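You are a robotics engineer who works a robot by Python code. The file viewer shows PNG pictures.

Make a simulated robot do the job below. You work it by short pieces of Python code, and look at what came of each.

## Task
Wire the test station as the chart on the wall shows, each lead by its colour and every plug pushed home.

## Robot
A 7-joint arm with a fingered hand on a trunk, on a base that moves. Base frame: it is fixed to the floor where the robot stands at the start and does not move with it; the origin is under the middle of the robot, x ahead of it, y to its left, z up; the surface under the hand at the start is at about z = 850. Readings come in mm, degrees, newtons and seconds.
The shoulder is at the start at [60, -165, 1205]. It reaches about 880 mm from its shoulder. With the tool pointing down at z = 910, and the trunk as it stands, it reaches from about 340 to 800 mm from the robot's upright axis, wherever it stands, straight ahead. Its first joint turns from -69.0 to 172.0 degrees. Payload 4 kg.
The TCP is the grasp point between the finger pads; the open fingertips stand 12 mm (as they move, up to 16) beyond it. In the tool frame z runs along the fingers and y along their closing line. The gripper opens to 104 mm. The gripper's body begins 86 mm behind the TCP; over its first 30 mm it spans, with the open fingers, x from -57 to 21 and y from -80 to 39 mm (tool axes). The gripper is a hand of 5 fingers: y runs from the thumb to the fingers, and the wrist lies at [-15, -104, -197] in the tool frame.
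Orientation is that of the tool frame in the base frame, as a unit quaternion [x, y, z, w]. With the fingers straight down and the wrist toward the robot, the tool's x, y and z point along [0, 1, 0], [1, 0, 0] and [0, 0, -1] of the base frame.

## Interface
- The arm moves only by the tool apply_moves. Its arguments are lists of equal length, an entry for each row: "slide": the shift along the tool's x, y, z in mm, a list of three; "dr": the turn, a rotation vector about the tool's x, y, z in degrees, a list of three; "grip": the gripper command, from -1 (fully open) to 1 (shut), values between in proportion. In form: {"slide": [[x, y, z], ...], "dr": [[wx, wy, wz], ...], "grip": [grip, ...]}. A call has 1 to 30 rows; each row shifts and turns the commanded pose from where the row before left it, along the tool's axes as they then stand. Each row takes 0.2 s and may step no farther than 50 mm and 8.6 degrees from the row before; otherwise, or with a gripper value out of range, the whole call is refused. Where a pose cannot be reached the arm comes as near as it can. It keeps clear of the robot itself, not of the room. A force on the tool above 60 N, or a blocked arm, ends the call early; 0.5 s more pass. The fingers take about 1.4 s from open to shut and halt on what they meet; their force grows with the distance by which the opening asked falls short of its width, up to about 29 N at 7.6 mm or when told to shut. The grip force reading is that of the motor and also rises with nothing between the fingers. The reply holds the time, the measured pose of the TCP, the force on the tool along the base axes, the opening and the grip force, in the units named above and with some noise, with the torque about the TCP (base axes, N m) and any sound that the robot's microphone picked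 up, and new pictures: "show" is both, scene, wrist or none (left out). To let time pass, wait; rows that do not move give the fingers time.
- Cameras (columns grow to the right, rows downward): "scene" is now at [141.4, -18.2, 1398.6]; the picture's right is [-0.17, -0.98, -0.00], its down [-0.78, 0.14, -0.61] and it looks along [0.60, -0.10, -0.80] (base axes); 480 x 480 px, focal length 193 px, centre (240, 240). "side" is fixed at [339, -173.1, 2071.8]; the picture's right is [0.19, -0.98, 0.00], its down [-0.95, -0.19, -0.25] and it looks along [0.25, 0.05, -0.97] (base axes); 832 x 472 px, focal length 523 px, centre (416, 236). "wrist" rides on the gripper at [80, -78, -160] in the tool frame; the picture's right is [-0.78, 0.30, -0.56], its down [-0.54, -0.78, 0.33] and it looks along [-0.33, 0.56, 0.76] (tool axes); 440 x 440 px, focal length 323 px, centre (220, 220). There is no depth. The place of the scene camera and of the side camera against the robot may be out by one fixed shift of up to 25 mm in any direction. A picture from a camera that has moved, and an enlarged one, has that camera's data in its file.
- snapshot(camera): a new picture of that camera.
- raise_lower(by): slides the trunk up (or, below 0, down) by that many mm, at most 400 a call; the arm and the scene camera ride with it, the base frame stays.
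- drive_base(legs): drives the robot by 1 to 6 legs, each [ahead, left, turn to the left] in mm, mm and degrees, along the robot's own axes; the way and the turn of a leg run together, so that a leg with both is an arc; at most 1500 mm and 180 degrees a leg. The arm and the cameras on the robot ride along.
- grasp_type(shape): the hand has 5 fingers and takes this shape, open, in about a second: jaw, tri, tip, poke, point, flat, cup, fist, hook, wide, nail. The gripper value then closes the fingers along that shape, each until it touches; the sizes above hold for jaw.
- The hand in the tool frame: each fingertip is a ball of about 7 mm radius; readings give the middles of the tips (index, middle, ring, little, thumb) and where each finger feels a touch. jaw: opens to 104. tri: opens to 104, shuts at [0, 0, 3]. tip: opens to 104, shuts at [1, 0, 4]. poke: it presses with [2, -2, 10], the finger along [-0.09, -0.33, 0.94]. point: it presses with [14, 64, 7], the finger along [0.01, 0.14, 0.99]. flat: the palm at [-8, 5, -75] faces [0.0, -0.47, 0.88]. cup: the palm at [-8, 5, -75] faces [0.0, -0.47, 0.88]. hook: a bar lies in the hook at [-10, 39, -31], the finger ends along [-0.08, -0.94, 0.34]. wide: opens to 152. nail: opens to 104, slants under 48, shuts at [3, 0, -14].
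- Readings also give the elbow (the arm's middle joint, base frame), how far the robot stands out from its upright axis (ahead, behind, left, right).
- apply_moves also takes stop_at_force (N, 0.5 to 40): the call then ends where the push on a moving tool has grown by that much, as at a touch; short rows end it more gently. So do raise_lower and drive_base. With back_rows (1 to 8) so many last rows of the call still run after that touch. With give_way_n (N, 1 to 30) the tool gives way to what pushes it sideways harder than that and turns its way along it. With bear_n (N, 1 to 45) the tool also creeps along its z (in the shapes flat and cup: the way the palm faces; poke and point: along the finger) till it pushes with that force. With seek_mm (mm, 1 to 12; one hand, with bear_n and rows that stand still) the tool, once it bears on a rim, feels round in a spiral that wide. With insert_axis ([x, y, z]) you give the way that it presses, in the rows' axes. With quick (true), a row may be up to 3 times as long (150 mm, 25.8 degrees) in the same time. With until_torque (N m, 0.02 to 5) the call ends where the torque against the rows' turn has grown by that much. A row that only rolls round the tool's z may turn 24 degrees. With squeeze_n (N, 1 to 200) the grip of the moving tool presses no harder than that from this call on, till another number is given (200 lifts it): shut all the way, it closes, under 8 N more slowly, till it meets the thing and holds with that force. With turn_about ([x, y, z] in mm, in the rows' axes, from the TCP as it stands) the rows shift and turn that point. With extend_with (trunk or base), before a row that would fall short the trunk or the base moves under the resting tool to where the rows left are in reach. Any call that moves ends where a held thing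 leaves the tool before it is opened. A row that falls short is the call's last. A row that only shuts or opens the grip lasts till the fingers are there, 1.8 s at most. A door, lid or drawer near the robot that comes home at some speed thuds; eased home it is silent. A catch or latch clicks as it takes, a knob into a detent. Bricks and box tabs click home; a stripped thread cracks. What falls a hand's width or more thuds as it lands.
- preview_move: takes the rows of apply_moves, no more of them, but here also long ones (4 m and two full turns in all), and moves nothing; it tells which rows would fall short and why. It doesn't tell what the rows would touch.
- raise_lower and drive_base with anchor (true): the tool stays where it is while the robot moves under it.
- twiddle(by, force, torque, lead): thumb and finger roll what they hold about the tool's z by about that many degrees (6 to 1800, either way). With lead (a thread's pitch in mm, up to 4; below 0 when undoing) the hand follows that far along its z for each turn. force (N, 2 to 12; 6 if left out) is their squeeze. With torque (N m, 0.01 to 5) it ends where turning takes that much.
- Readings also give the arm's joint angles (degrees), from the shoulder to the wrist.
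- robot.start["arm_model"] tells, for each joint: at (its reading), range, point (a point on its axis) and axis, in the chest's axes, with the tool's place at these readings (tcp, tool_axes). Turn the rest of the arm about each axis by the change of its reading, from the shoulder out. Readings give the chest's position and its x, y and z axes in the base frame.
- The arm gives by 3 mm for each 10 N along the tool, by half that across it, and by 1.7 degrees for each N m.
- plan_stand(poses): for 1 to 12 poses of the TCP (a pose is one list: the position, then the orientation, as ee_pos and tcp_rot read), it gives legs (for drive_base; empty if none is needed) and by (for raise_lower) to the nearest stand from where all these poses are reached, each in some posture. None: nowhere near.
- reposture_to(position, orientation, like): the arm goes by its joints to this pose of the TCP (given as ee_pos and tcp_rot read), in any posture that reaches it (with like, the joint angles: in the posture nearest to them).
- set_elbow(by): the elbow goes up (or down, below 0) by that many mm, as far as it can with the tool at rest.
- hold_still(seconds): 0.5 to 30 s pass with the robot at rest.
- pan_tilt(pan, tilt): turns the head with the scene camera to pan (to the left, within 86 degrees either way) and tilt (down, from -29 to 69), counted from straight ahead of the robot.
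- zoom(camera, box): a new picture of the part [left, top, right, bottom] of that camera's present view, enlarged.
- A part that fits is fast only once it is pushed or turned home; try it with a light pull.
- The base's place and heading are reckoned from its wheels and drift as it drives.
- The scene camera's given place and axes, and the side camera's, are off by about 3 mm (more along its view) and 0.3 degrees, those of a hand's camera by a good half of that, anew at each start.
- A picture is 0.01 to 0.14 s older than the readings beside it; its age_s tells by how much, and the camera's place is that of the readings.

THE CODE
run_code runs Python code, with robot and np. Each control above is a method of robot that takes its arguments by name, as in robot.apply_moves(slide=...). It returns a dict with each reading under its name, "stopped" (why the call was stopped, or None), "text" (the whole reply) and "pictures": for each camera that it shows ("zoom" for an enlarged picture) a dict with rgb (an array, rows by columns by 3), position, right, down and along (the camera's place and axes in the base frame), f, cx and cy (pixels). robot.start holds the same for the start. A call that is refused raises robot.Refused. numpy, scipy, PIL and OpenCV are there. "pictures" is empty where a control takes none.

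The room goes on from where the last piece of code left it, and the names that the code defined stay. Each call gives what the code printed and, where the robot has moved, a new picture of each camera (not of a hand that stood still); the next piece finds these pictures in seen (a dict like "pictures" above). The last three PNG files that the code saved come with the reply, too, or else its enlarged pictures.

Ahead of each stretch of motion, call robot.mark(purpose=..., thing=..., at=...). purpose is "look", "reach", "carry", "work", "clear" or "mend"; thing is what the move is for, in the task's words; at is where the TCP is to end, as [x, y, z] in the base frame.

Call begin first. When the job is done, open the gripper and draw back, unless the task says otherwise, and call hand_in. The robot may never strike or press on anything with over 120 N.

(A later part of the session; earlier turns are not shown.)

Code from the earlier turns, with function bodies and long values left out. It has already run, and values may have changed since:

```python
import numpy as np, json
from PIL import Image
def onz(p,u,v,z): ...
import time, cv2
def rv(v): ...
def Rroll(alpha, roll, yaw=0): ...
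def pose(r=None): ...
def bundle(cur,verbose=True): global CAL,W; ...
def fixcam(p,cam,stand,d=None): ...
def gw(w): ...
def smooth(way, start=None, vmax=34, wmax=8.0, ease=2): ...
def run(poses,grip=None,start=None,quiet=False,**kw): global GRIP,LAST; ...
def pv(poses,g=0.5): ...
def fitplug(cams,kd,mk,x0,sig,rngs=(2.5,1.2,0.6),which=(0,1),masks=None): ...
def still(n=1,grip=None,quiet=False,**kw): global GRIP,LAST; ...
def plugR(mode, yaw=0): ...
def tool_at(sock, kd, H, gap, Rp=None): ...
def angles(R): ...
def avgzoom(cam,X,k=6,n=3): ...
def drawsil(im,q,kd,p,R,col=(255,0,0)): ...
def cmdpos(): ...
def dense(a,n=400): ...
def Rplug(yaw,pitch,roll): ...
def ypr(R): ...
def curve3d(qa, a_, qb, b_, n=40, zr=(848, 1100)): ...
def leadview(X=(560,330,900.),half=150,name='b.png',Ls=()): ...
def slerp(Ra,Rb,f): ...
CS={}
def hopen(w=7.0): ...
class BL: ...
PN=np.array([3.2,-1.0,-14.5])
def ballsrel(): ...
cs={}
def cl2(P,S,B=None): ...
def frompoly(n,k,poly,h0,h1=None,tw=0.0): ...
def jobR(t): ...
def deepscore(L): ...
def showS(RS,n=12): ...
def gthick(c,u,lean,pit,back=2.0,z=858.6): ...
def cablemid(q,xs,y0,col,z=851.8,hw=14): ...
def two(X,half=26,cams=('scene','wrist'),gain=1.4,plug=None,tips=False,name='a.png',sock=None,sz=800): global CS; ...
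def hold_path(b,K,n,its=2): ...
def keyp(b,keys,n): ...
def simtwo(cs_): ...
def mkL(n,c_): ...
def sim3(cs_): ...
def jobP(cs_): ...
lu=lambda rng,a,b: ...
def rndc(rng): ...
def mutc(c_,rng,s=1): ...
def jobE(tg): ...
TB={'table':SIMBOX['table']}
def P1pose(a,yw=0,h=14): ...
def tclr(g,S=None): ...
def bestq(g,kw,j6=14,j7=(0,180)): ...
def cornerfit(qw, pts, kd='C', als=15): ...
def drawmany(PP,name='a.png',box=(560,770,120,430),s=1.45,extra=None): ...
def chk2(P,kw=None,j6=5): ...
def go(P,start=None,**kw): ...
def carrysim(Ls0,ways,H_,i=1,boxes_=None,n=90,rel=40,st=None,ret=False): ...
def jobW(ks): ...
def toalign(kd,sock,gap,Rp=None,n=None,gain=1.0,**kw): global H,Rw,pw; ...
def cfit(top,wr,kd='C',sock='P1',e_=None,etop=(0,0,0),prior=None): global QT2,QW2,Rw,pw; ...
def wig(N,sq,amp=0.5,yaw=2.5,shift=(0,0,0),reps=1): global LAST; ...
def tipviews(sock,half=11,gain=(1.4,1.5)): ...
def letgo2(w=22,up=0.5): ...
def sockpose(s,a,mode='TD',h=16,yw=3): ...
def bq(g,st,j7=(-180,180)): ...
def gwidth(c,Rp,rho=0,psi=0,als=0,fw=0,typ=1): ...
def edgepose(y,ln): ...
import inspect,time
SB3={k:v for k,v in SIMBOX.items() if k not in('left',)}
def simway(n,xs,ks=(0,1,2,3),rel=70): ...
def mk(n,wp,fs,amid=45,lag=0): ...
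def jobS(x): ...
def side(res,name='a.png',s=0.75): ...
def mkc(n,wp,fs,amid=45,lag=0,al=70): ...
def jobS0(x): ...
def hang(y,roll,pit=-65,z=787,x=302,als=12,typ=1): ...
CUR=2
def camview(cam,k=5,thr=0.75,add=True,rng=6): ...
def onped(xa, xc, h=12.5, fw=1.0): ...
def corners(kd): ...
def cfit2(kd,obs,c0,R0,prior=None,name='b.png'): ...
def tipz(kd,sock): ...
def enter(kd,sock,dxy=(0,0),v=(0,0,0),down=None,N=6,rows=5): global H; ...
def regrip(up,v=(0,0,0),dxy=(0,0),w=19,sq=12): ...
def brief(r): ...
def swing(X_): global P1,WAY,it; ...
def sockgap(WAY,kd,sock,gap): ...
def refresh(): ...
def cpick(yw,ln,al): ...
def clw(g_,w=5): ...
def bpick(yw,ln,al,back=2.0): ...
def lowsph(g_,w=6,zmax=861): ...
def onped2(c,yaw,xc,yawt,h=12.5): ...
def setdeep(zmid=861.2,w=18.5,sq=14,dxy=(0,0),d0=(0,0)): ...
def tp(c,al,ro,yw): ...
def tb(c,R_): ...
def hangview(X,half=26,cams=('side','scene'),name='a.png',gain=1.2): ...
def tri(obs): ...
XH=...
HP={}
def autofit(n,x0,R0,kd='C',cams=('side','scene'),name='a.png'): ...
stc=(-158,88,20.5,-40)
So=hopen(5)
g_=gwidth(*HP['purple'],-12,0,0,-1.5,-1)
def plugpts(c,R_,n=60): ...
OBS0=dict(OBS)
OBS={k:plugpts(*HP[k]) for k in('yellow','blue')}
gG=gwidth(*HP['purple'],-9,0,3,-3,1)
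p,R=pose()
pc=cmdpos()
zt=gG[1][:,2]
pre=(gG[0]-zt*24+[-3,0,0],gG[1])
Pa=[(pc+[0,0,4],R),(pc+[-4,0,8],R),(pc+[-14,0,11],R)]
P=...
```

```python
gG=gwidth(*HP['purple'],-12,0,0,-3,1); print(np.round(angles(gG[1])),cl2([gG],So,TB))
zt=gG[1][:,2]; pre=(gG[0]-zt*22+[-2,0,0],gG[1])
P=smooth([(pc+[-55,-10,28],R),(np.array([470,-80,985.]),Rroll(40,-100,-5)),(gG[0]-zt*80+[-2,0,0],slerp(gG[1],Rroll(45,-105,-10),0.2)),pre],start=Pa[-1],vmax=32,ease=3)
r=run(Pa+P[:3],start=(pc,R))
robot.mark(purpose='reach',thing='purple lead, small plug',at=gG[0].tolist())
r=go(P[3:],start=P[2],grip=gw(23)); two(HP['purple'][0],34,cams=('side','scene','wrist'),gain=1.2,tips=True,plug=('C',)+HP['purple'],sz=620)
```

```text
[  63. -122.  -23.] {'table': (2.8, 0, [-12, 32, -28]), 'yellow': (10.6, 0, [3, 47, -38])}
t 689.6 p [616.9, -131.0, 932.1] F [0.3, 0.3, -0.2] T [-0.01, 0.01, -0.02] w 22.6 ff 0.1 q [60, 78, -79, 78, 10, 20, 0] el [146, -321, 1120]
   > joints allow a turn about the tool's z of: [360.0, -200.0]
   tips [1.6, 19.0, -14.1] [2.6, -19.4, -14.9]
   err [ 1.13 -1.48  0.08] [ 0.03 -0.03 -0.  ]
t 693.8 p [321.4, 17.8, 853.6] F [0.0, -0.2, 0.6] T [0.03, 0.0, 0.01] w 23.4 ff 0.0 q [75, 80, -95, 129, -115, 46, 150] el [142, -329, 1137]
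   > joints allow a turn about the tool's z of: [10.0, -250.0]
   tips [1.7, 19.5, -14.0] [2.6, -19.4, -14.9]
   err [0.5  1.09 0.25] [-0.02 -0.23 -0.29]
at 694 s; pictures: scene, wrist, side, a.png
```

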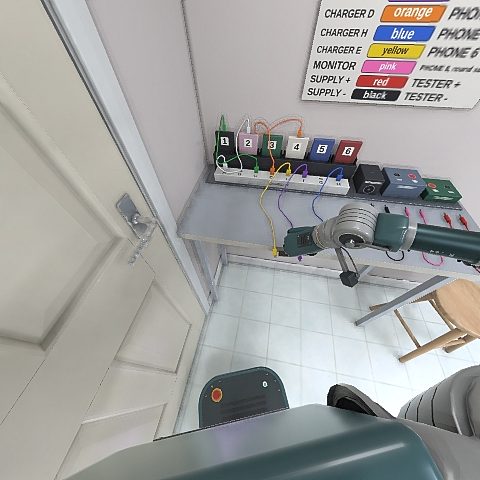

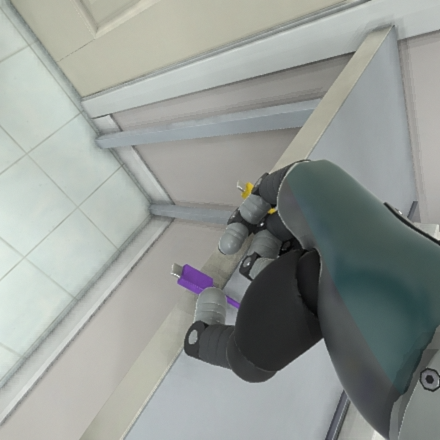

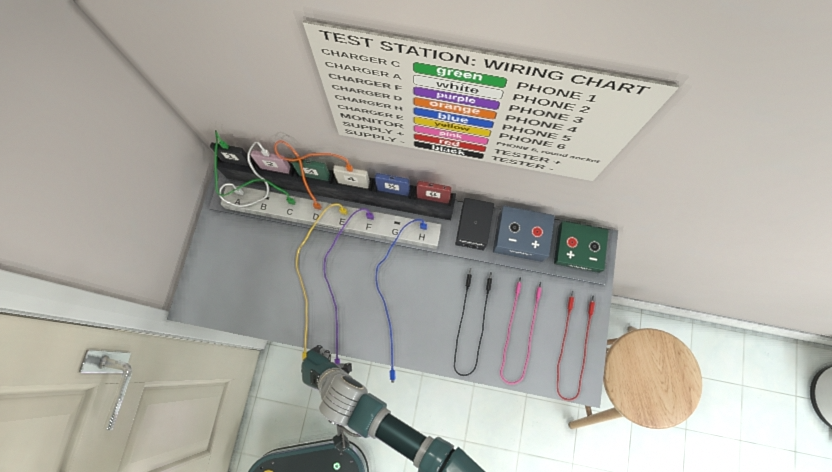

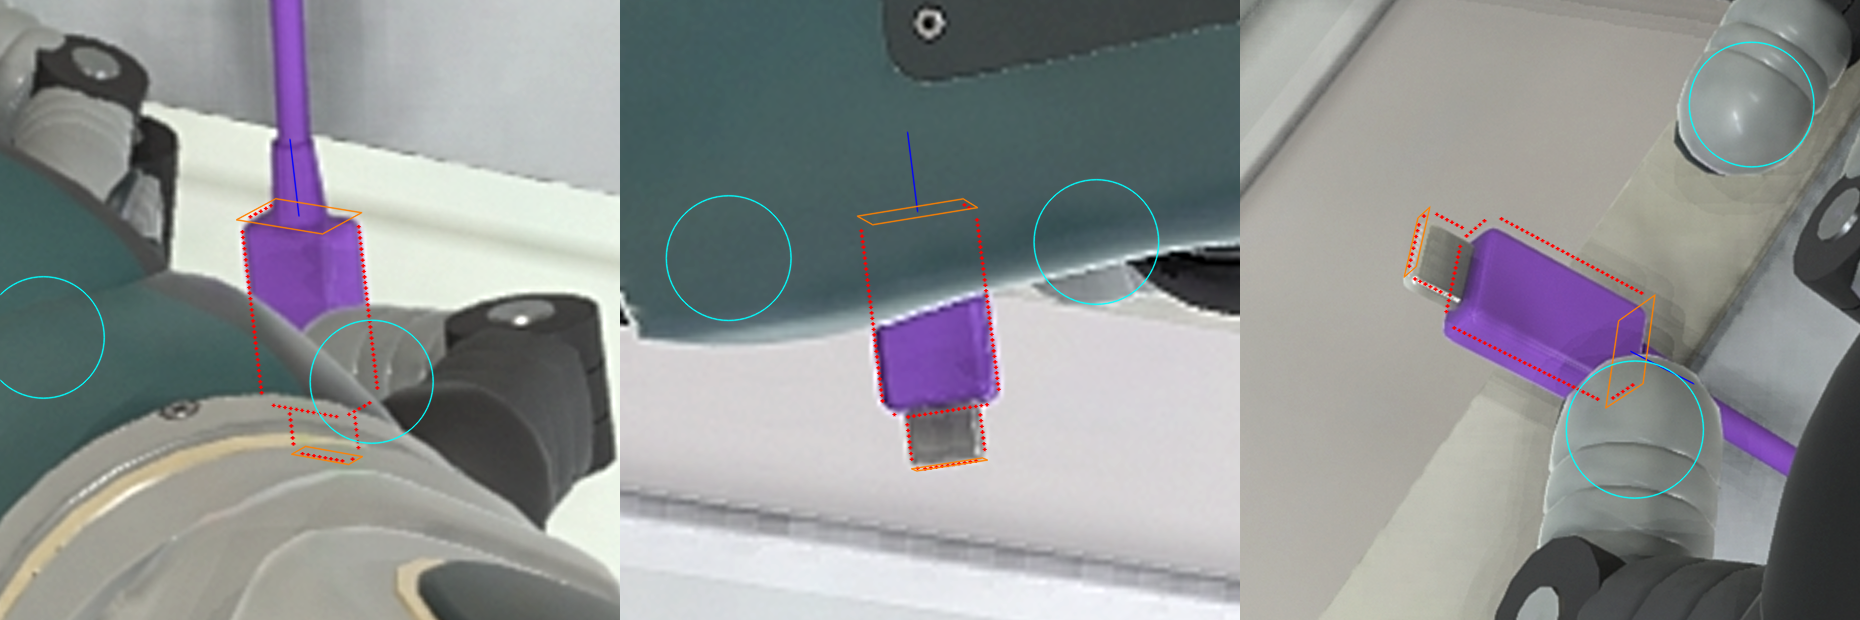

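```python
def descend(g_,d=(0,0,0)):
    p,R=pose(); pc=cmdpos(); t=g_[0]+np.array(d)+(pc-p)*0.5
    return run([(pc+(t-pc)*f,slerp(R,g_[1],f)) for f in (.3,.55,.75,.9,1,1)],start=(pc,R),stop_at_force=2.0)
r=descend(gG,gG[1]@[0,-0.5,0.3]); two(HP['purple'][0],28,cams=('scene','wrist'),gain=1.2,tips=True,plug=('C',)+HP['purple']); pw,Rw=HP['purple']; print(ballsrel())
```

```text
t 695.4 p [332.8, 11.5, 833.9] F [1.1, 1.1, -0.3] T [0.01, -0.02, 0.0] w 23.4 ff 0.1 q [73, 79, -95, 126, -115, 43, 147] el [145, -327, 1135]
   > joints allow a turn about the tool's z of: [10.0, -240.0]
   tips [1.7, 19.5, -14.0] [2.6, -19.4, -14.9]
   err [ 0.67 -0.33  0.79] [-0.01 -0.06  0.16]
[[ -5.82 -18.54   4.2 ]
 [ -3.08  19.11  -5.28]]
at 695 s; pictures: scene, wrist, side, a.png
```

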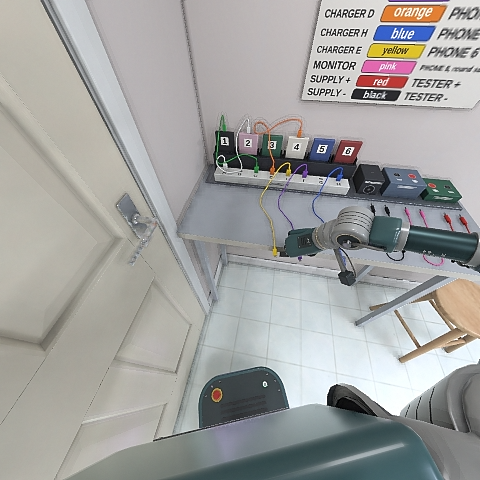

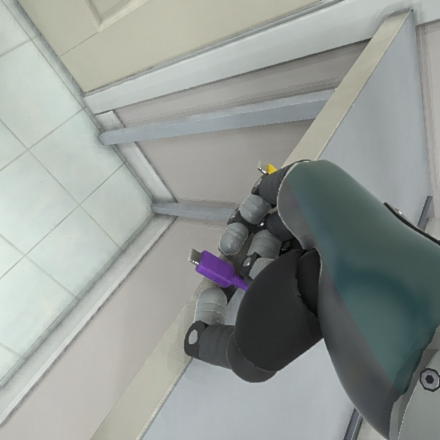

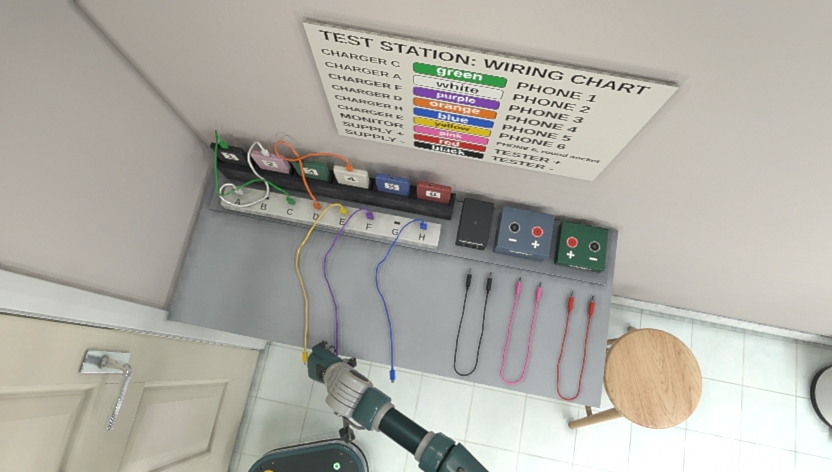

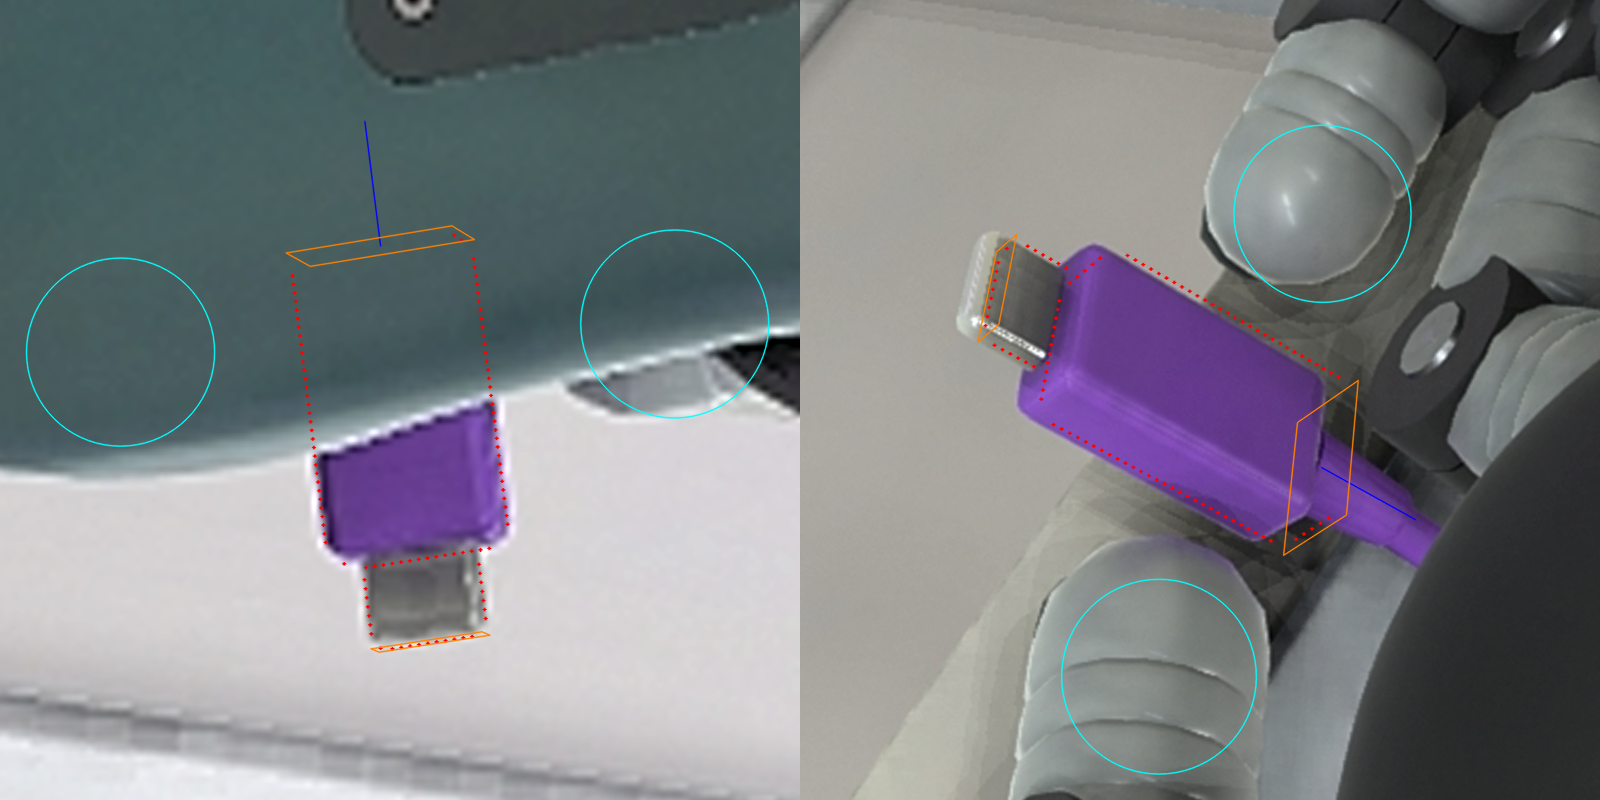

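```python
def closeon(d=(0,0,0),sq=12):
    p,R=pose(); pc=cmdpos(); run([(pc+np.array(d),R)],start=(pc,R),quiet=True); return still(1,grip=1,squeeze_n=sq)
r=closeon(Rw[:,0]*2.0); two(pose()[0]+pose()[1]@PN,26,cams=('scene','wrist'),gain=1.3)
```

```text
t 697.3 p [331.6, 12.2, 832.2] F [0.0, -0.4, -0.4] T [0.0, 0.03, 0.01] w 7.2 ff 12.5 q [72, 80, -96, 126, -115, 43, 148] el [144, -328, 1137]
   > mean force: [0.07, 0.06, 0.01]
   > touch: [[3.4, 4.6, -14.6], -, -, -, [2.7, -7.0, -16.4]]
   > joints allow a turn about the tool's z of: [10.0, -240.0]
   tips [5.5, 8.8, -14.2] [3.5, -12.3, -15.6]
at 697 s; pictures: scene, wrist, side, a.png
```

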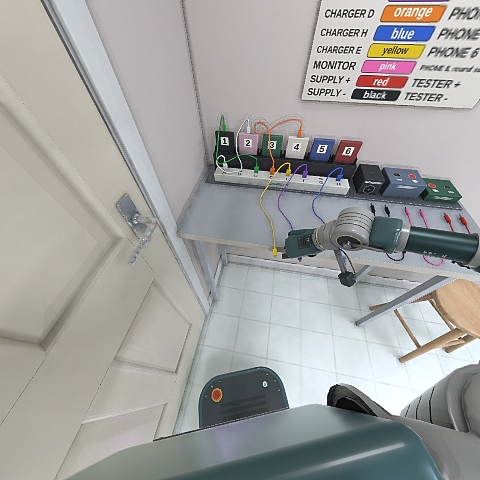

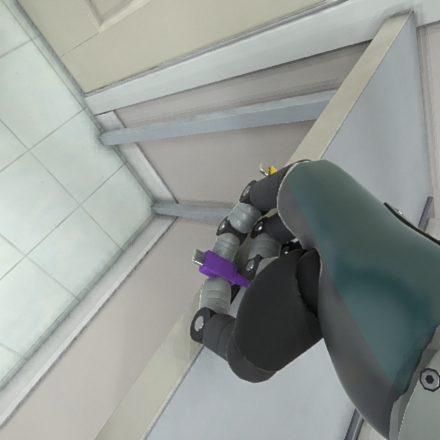

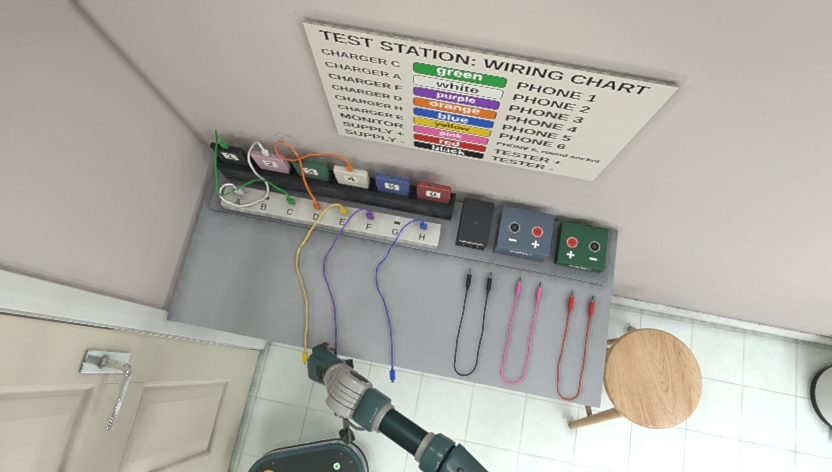

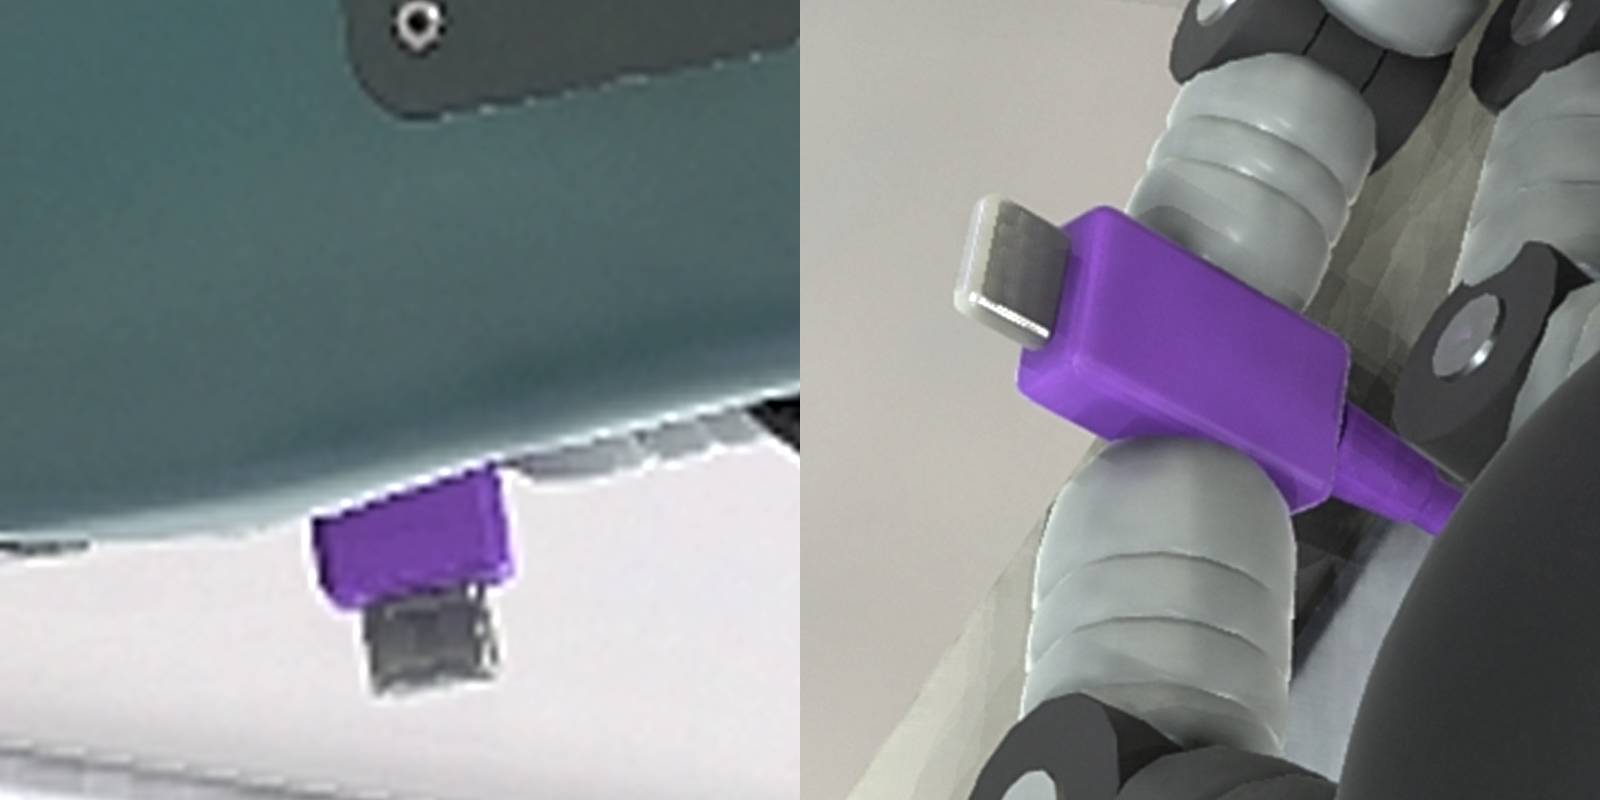

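```python
pw,Rw=cfit2('C',dict(scene=dict(flf=(336,605),frf=(490,579),frb=(514,574),tlf=(376,691),trf=(494,672)),wrist=dict(flf=(308,210),frf=(279,362),frb=(221,384),rlf=(547,346),rrf=(529,492),tlf=(198,197),trf=(173,298))),*HP['purple'],prior=[3,3,3,10,10,10])
refresh(); p,R=pose(); H=(R.T@(pw-p),R.T@Rw); print(ballsrel()); g3=tool_at(W['P3'],'C',H,8.0); print(g3[0],np.round(angles(g3[1])),bq(g3,stc))
leadview((660,90,980),190,name='a.png')
```

```text
fit [-0.51  0.65 -0.3   3.12  6.36  3.23] res [-2.5 -2.2  2.7 -5.3 -0.9  2.3  0.2  1.6  0.2 -0.2 -2.  -1.1 -0.2 -1.3 -1.5  2.4  0.1  0.2  1.2  0.5 -0.2 -0.8  1.8  0.8 -0.2  0.2 -0.1  0.3  0.6  0.3]
c [320.05  13.74 844.25] [-164.  -17.   27.] in tool [  5.5   -0.21 -15.84]
pose moved [ 0.   1.2 -0.4]
[[ -1.26 -10.34   0.05]
 [ -1.02  10.78  -2.21]]
[ 735.08  151.07 1048.04] [ -5. -84.  10.] (np.float64(46.54631186021266), [54, 24, -19, 49, -63, 29, 9], [253, -75, 1000])
at 697 s; pictures: b.png, a.png
```

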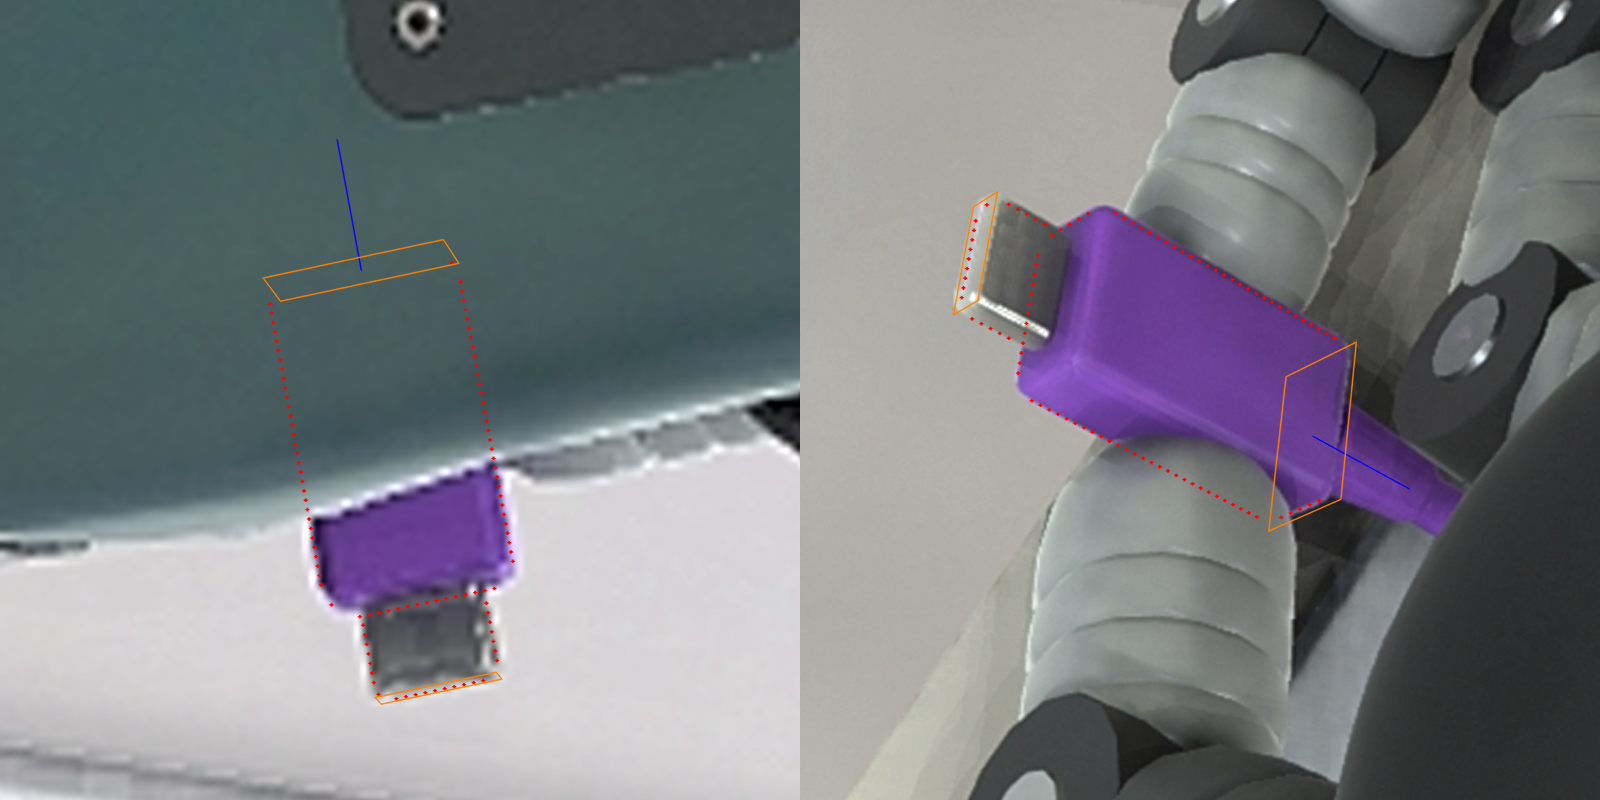

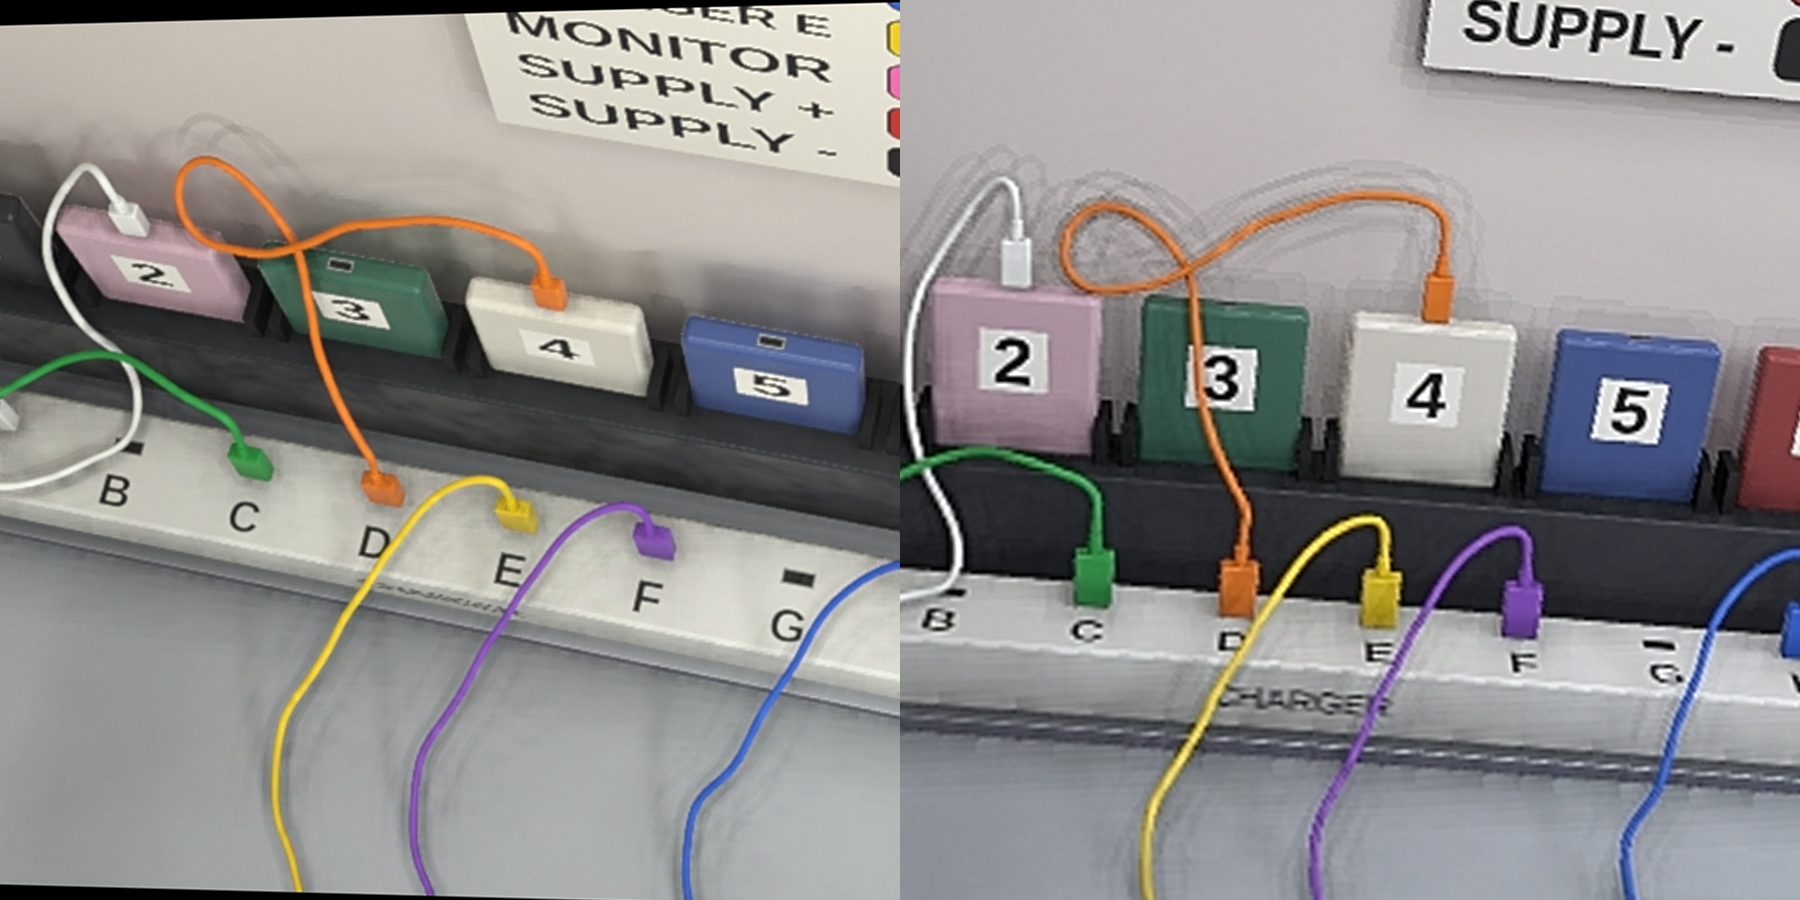

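```python
Xo,eo=curve3d(cs['sideq'],[(378,470),(360,440),(335,395),(315,340),(305,280),(295,245),(270,205),(240,175),(210,159),(185,170),(180,205),(195,237),(230,250),(270,254),(310,243),(350,226),(430,219),(490,228),(530,250),(543,275)],cs['sceneq'],[(343,550),(347,515),(335,485),(312,440),(300,380),(295,310),(285,265),(255,222),(215,206),(180,215),(163,245),(175,280),(210,292),(260,283),(300,262),(360,225),(420,203),(480,195),(525,200),(545,220),(543,260)])
print(Xo.round().astype(int).tolist(),eo.max())
Xp,ep=curve3d(cs['sideq'],[(650,520),(640,509),(620,506),(590,515),(560,545),(530,590),(500,630),(470,680),(430,745),(415,790),(415,840),(432,895)],cs['sceneq'],[(626,560),(624,537),(610,529),(580,540),(550,570),(520,615),(490,665),(465,725),(440,780),(418,830),(415,870),(420,899)],n=14)
print(Xp.round().astype(int).tolist(),ep.max())
```

```text
[[658, 129, 937], [661, 133, 949], [666, 138, 956], [672, 143, 962], [678, 148, 968], [683, 152, 976], [688, 155, 985], [694, 156, 995], [700, 158, 1003], [706, 160, 1010], [712, 161, 1018], [718, 164, 1025], [723, 167, 1033], [728, 172, 1038], [732, 178, 1044], [736, 185, 1047], [741, 193, 1048], [745, 203, 1047], [743, 212, 1044], [739, 219, 1036], [732, 221, 1027], [725, 217, 1022], [719, 211, 1019], [717, 202, 1018], [717, 192, 1018], [716, 182, 1022], [716, 171, 1028], [718, 162, 1034], [720, 152, 1041], [723, 143, 1047], [725, 134, 1053], [727, 125, 1058], [727, 115, 1062], [728, 106, 1065], [728, 96, 1067], [728, 87, 1069], [727, 78, 1071], [725, 69, 1071], [723, 62, 1068], [720, 56, 1063]] 0.6651131284174334
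[[659, 7, 938], [659, 20, 948], [653, 34, 941], [639, 42, 941], [622, 46, 948], [607, 51, 949], [593, 58, 946], [576, 61, 955], [560, 64, 963], [544, 67, 971], [528, 68, 981], [512, 66, 988], [498, 63, 986], [485, 57, 983]] 6.0
at 697 s; pictures: none, as the robot has not moved
```

```python
OBS0['orange']=dense(Xo,150)
print([onz(cs['sideq'],u,v,z).round().tolist() for (u,v),z in zip([(620,506),(590,515),(560,545),(530,590),(500,630),(470,680),(430,745),(415,790),(415,840),(432,895)],[952,950,940,920,900,878,853,852,852,852])])
def leadof(n,sock,pts,ks=(0,1,2,3)):
    h0=(W[sock]+[0,0,13],plugR('')); rear=pw-Rw[:,0]*11; out=[]
    for k in ks:
        L=frompoly(n,k,np.vstack([pts,rear-Rw[:,0]*25,rear-Rw[:,0]*9,rear]),h0,(pw,Rw)); out.append(L)
    b=BL(out,SB3); c_,R_=b.plug(1); F=np.where((np.einsum('bi,i->b',R_[:,:,1],Rw[:,1])<0)[:,None,None],np.diag([1.,-1,-1]),np.eye(3)); print([ypr(x).tolist() for x in R_],c_.round())
    for i in range(30): b.hold[1]=(np.repeat(pw[None],b.B,0),Rw[None]@F); b.it()
    return [b.get(j) for j in range(b.B)]
pts=[onz(cs['sideq'],u,v,z) for (u,v),z in zip([(620,506),(590,515),(560,545),(530,590),(500,630),(470,680),(430,745),(415,790),(415,840),(432,895)],[952,950,940,920,900,878,853,852,852,852])]
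Ls=leadof('purple','F',pts)
p,R=pose()
def cway(cs_,fs,sock,H=None,gap=6):
    H=H or globals()['H']; e_=tool_at(W[sock],'C',H,gap); R0=pose()[1]; ce=e_[0]+e_[1]@H[0]
    return [((ce+np.array(c) if abs(c[0])<100 else np.array(c,float))-slerp(R0,e_[1],f)@H[0],slerp(R0,e_[1],f)) for c,f in zip(cs_,fs)]+[e_]
opts=[cway([(322,14,870),(420,30,930),(580,80,1010),(-40,-25,4),(-6,-18,0)],[0,.2,.7,1,1],'P3'),
      cway([(322,14,870),(400,80,930),(560,150,1010),(-40,0,4),(-6,0,0)],[0,.2,.7,1,1],'P3'),
      cway([(322,14,870),(420,-20,930),(580,20,1010),(-40,-40,4),(-6,-18,0)],[0,.2,.7,1,1],'P3'),
      cway([(322,14,870),(400,60,980),(560,120,1080),(-40,-25,14),(-6,-18,0)],[0,.3,.9,1,1],'P3')]
ways=[smooth(w,vmax=24) for w in opts]
t0=time.time(); tr,P0,Pe,M,tch=carrysim(Ls,ways,H,boxes_=SB3); print(time.time()-t0,tch.round(),np.abs(M).max(-1).round(1))
drawmany(P0,'a.png',box=(480,770,-60,260),s=1.35); drawmany(Pe,'b.png',box=(480,770,-60,260),s=1.35)
```

```text
[[658.0, 18.0, 952.0], [652.0, 30.0, 950.0], [639.0, 42.0, 940.0], [622.0, 54.0, 920.0], [607.0, 66.0, 900.0], [587.0, 78.0, 878.0], [559.0, 94.0, 853.0], [537.0, 96.0, 852.0], [515.0, 90.0, 852.0], [493.0, 76.0, 852.0]]
poly len 446.94531248369657
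[[-164.0, -17.0, -82.0], [-164.0, -17.0, -82.0], [-164.0, -17.0, -82.0], [-164.0, -17.0, -82.0]] [[331.  16. 848.]
 [331.  16. 848.]
 [331.  16. 848.]
 [331.  16. 848.]]
1.763023853302002 [[75. 62. 75. 66.]
 [79. 68. 79. 74.]
 [71. 77. 71. 86.]
 [86. 86. 86. 85.]] [[19.2 21.5 19.2 18.4]
 [19.2 21.5 19.2 25.6]
 [17.3 16.5 17.2 17.7]
 [19.6 21.5 19.6 18.3]]
at 697 s; pictures: a.png, t.png, b.png
```

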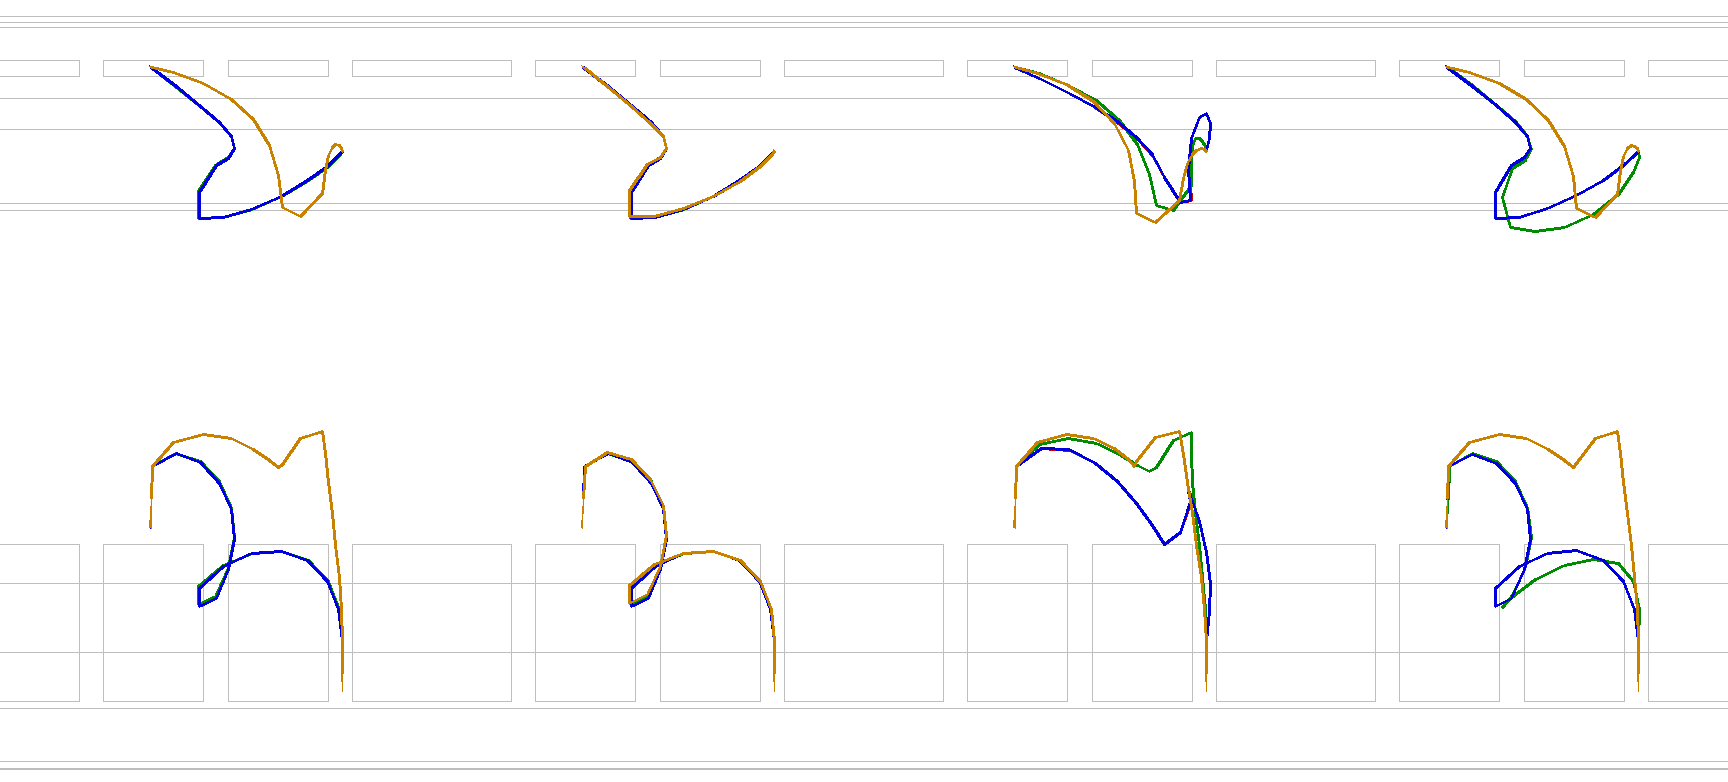

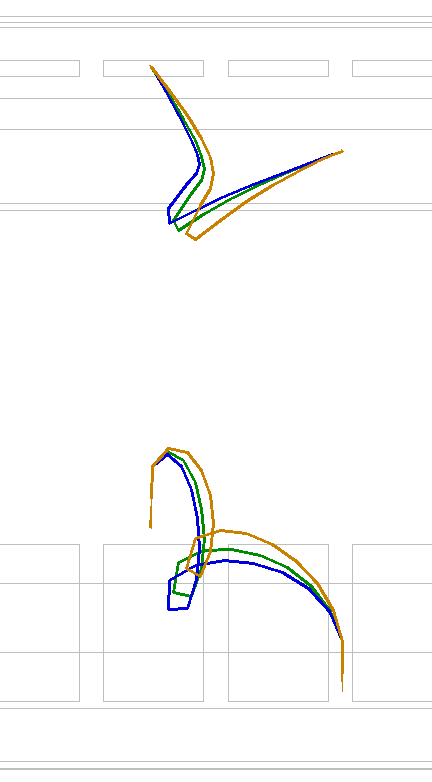

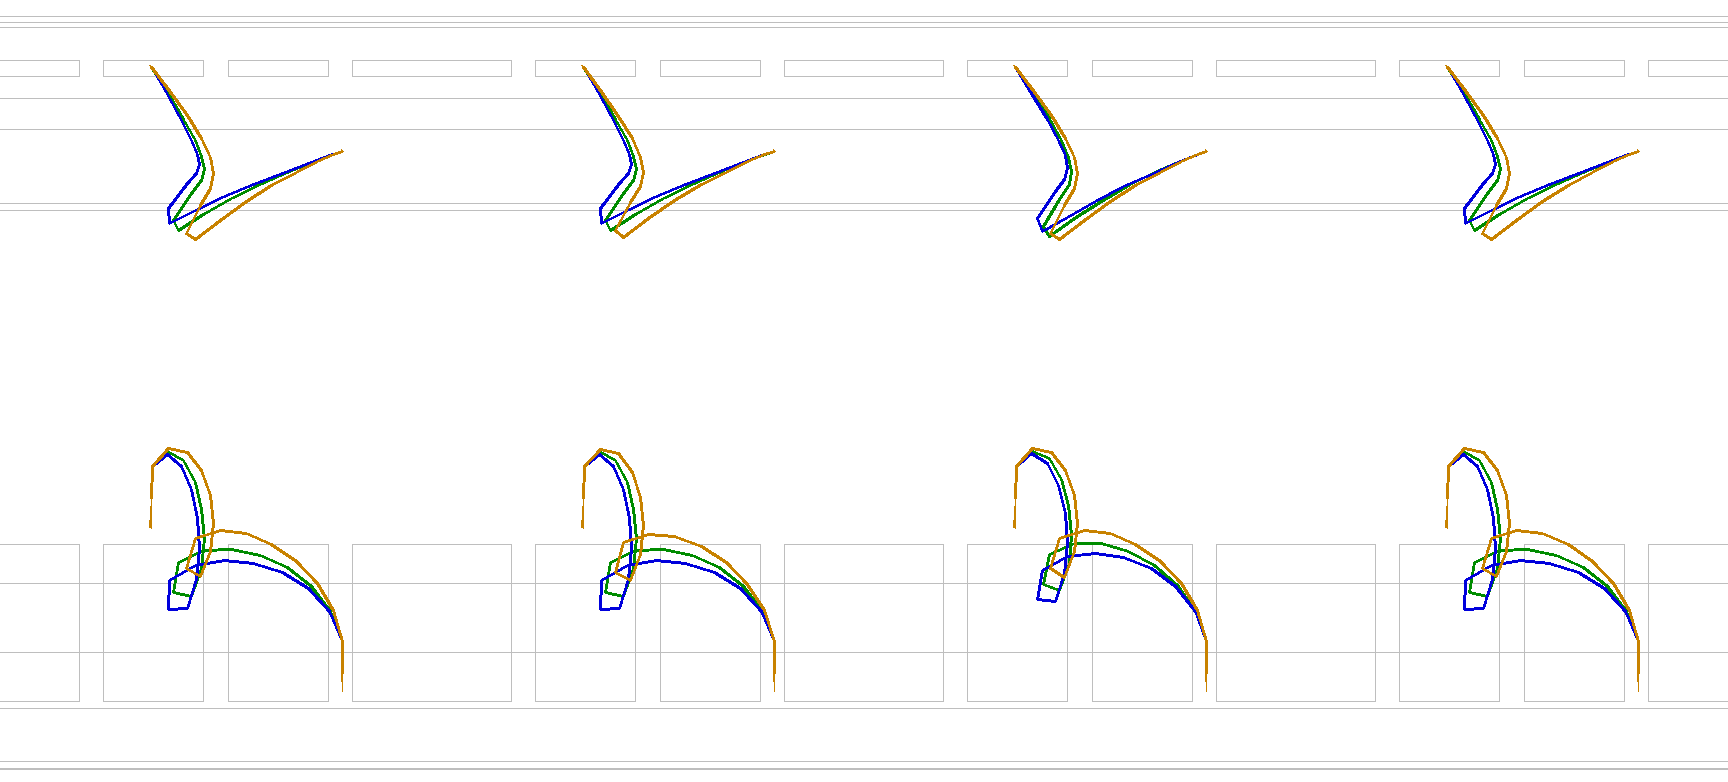

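```python
w=cway([(322,14,868),(405,60,930),(560,120,1010),(-42,-18,4)],[0,.2,.8,1],'P3')[:-1]
pc,R=cmdpos(),pose()[1]; P=smooth(w,start=(pc,R),vmax=25,ease=3); OBS={'orange':OBS0['orange'],'yellow':plugpts(*HP['yellow']),'blue':plugpts(*HP['blue'])}
print(len(P),pv(P),cl2(P[1:],hopen(0),SB3),[int(bq(x,stc)[0]) for x in P[::3]])
robot.mark(purpose='carry',thing='purple lead, small plug to phone 3',at=g3[0].tolist())
r=go(P,start=(pc,R)); leadview((680,110,1000),150,name='a.png')
```

```text
22 every row is in reach {'table': (9.9, 0, [3, 13, -13])} [18, 18, 23, 27, 32, 43, 64, 64]
t 702.5 p [693.1, 132.8, 1049.3] F [0.1, 0.3, -0.1] T [0.01, 0.0, 0.02] w 6.5 ff 12.3 q [66, 47, -69, 67, -146, -14, 132] el [252, -189, 1065]
   > touch: [[2.8, 5.1, -13.5], -, -, -, [3.1, -7.1, -14.8]]
   > joints allow a turn about the tool's z of: [360.0, -210.0]
   tips [3.2, 9.8, -13.8] [3.5, -12.3, -15.6]
   err [ 0.02 -0.27 -0.74] [-0.07  0.08  0.43]
at 702 s; pictures: scene, wrist, side, a.png
```

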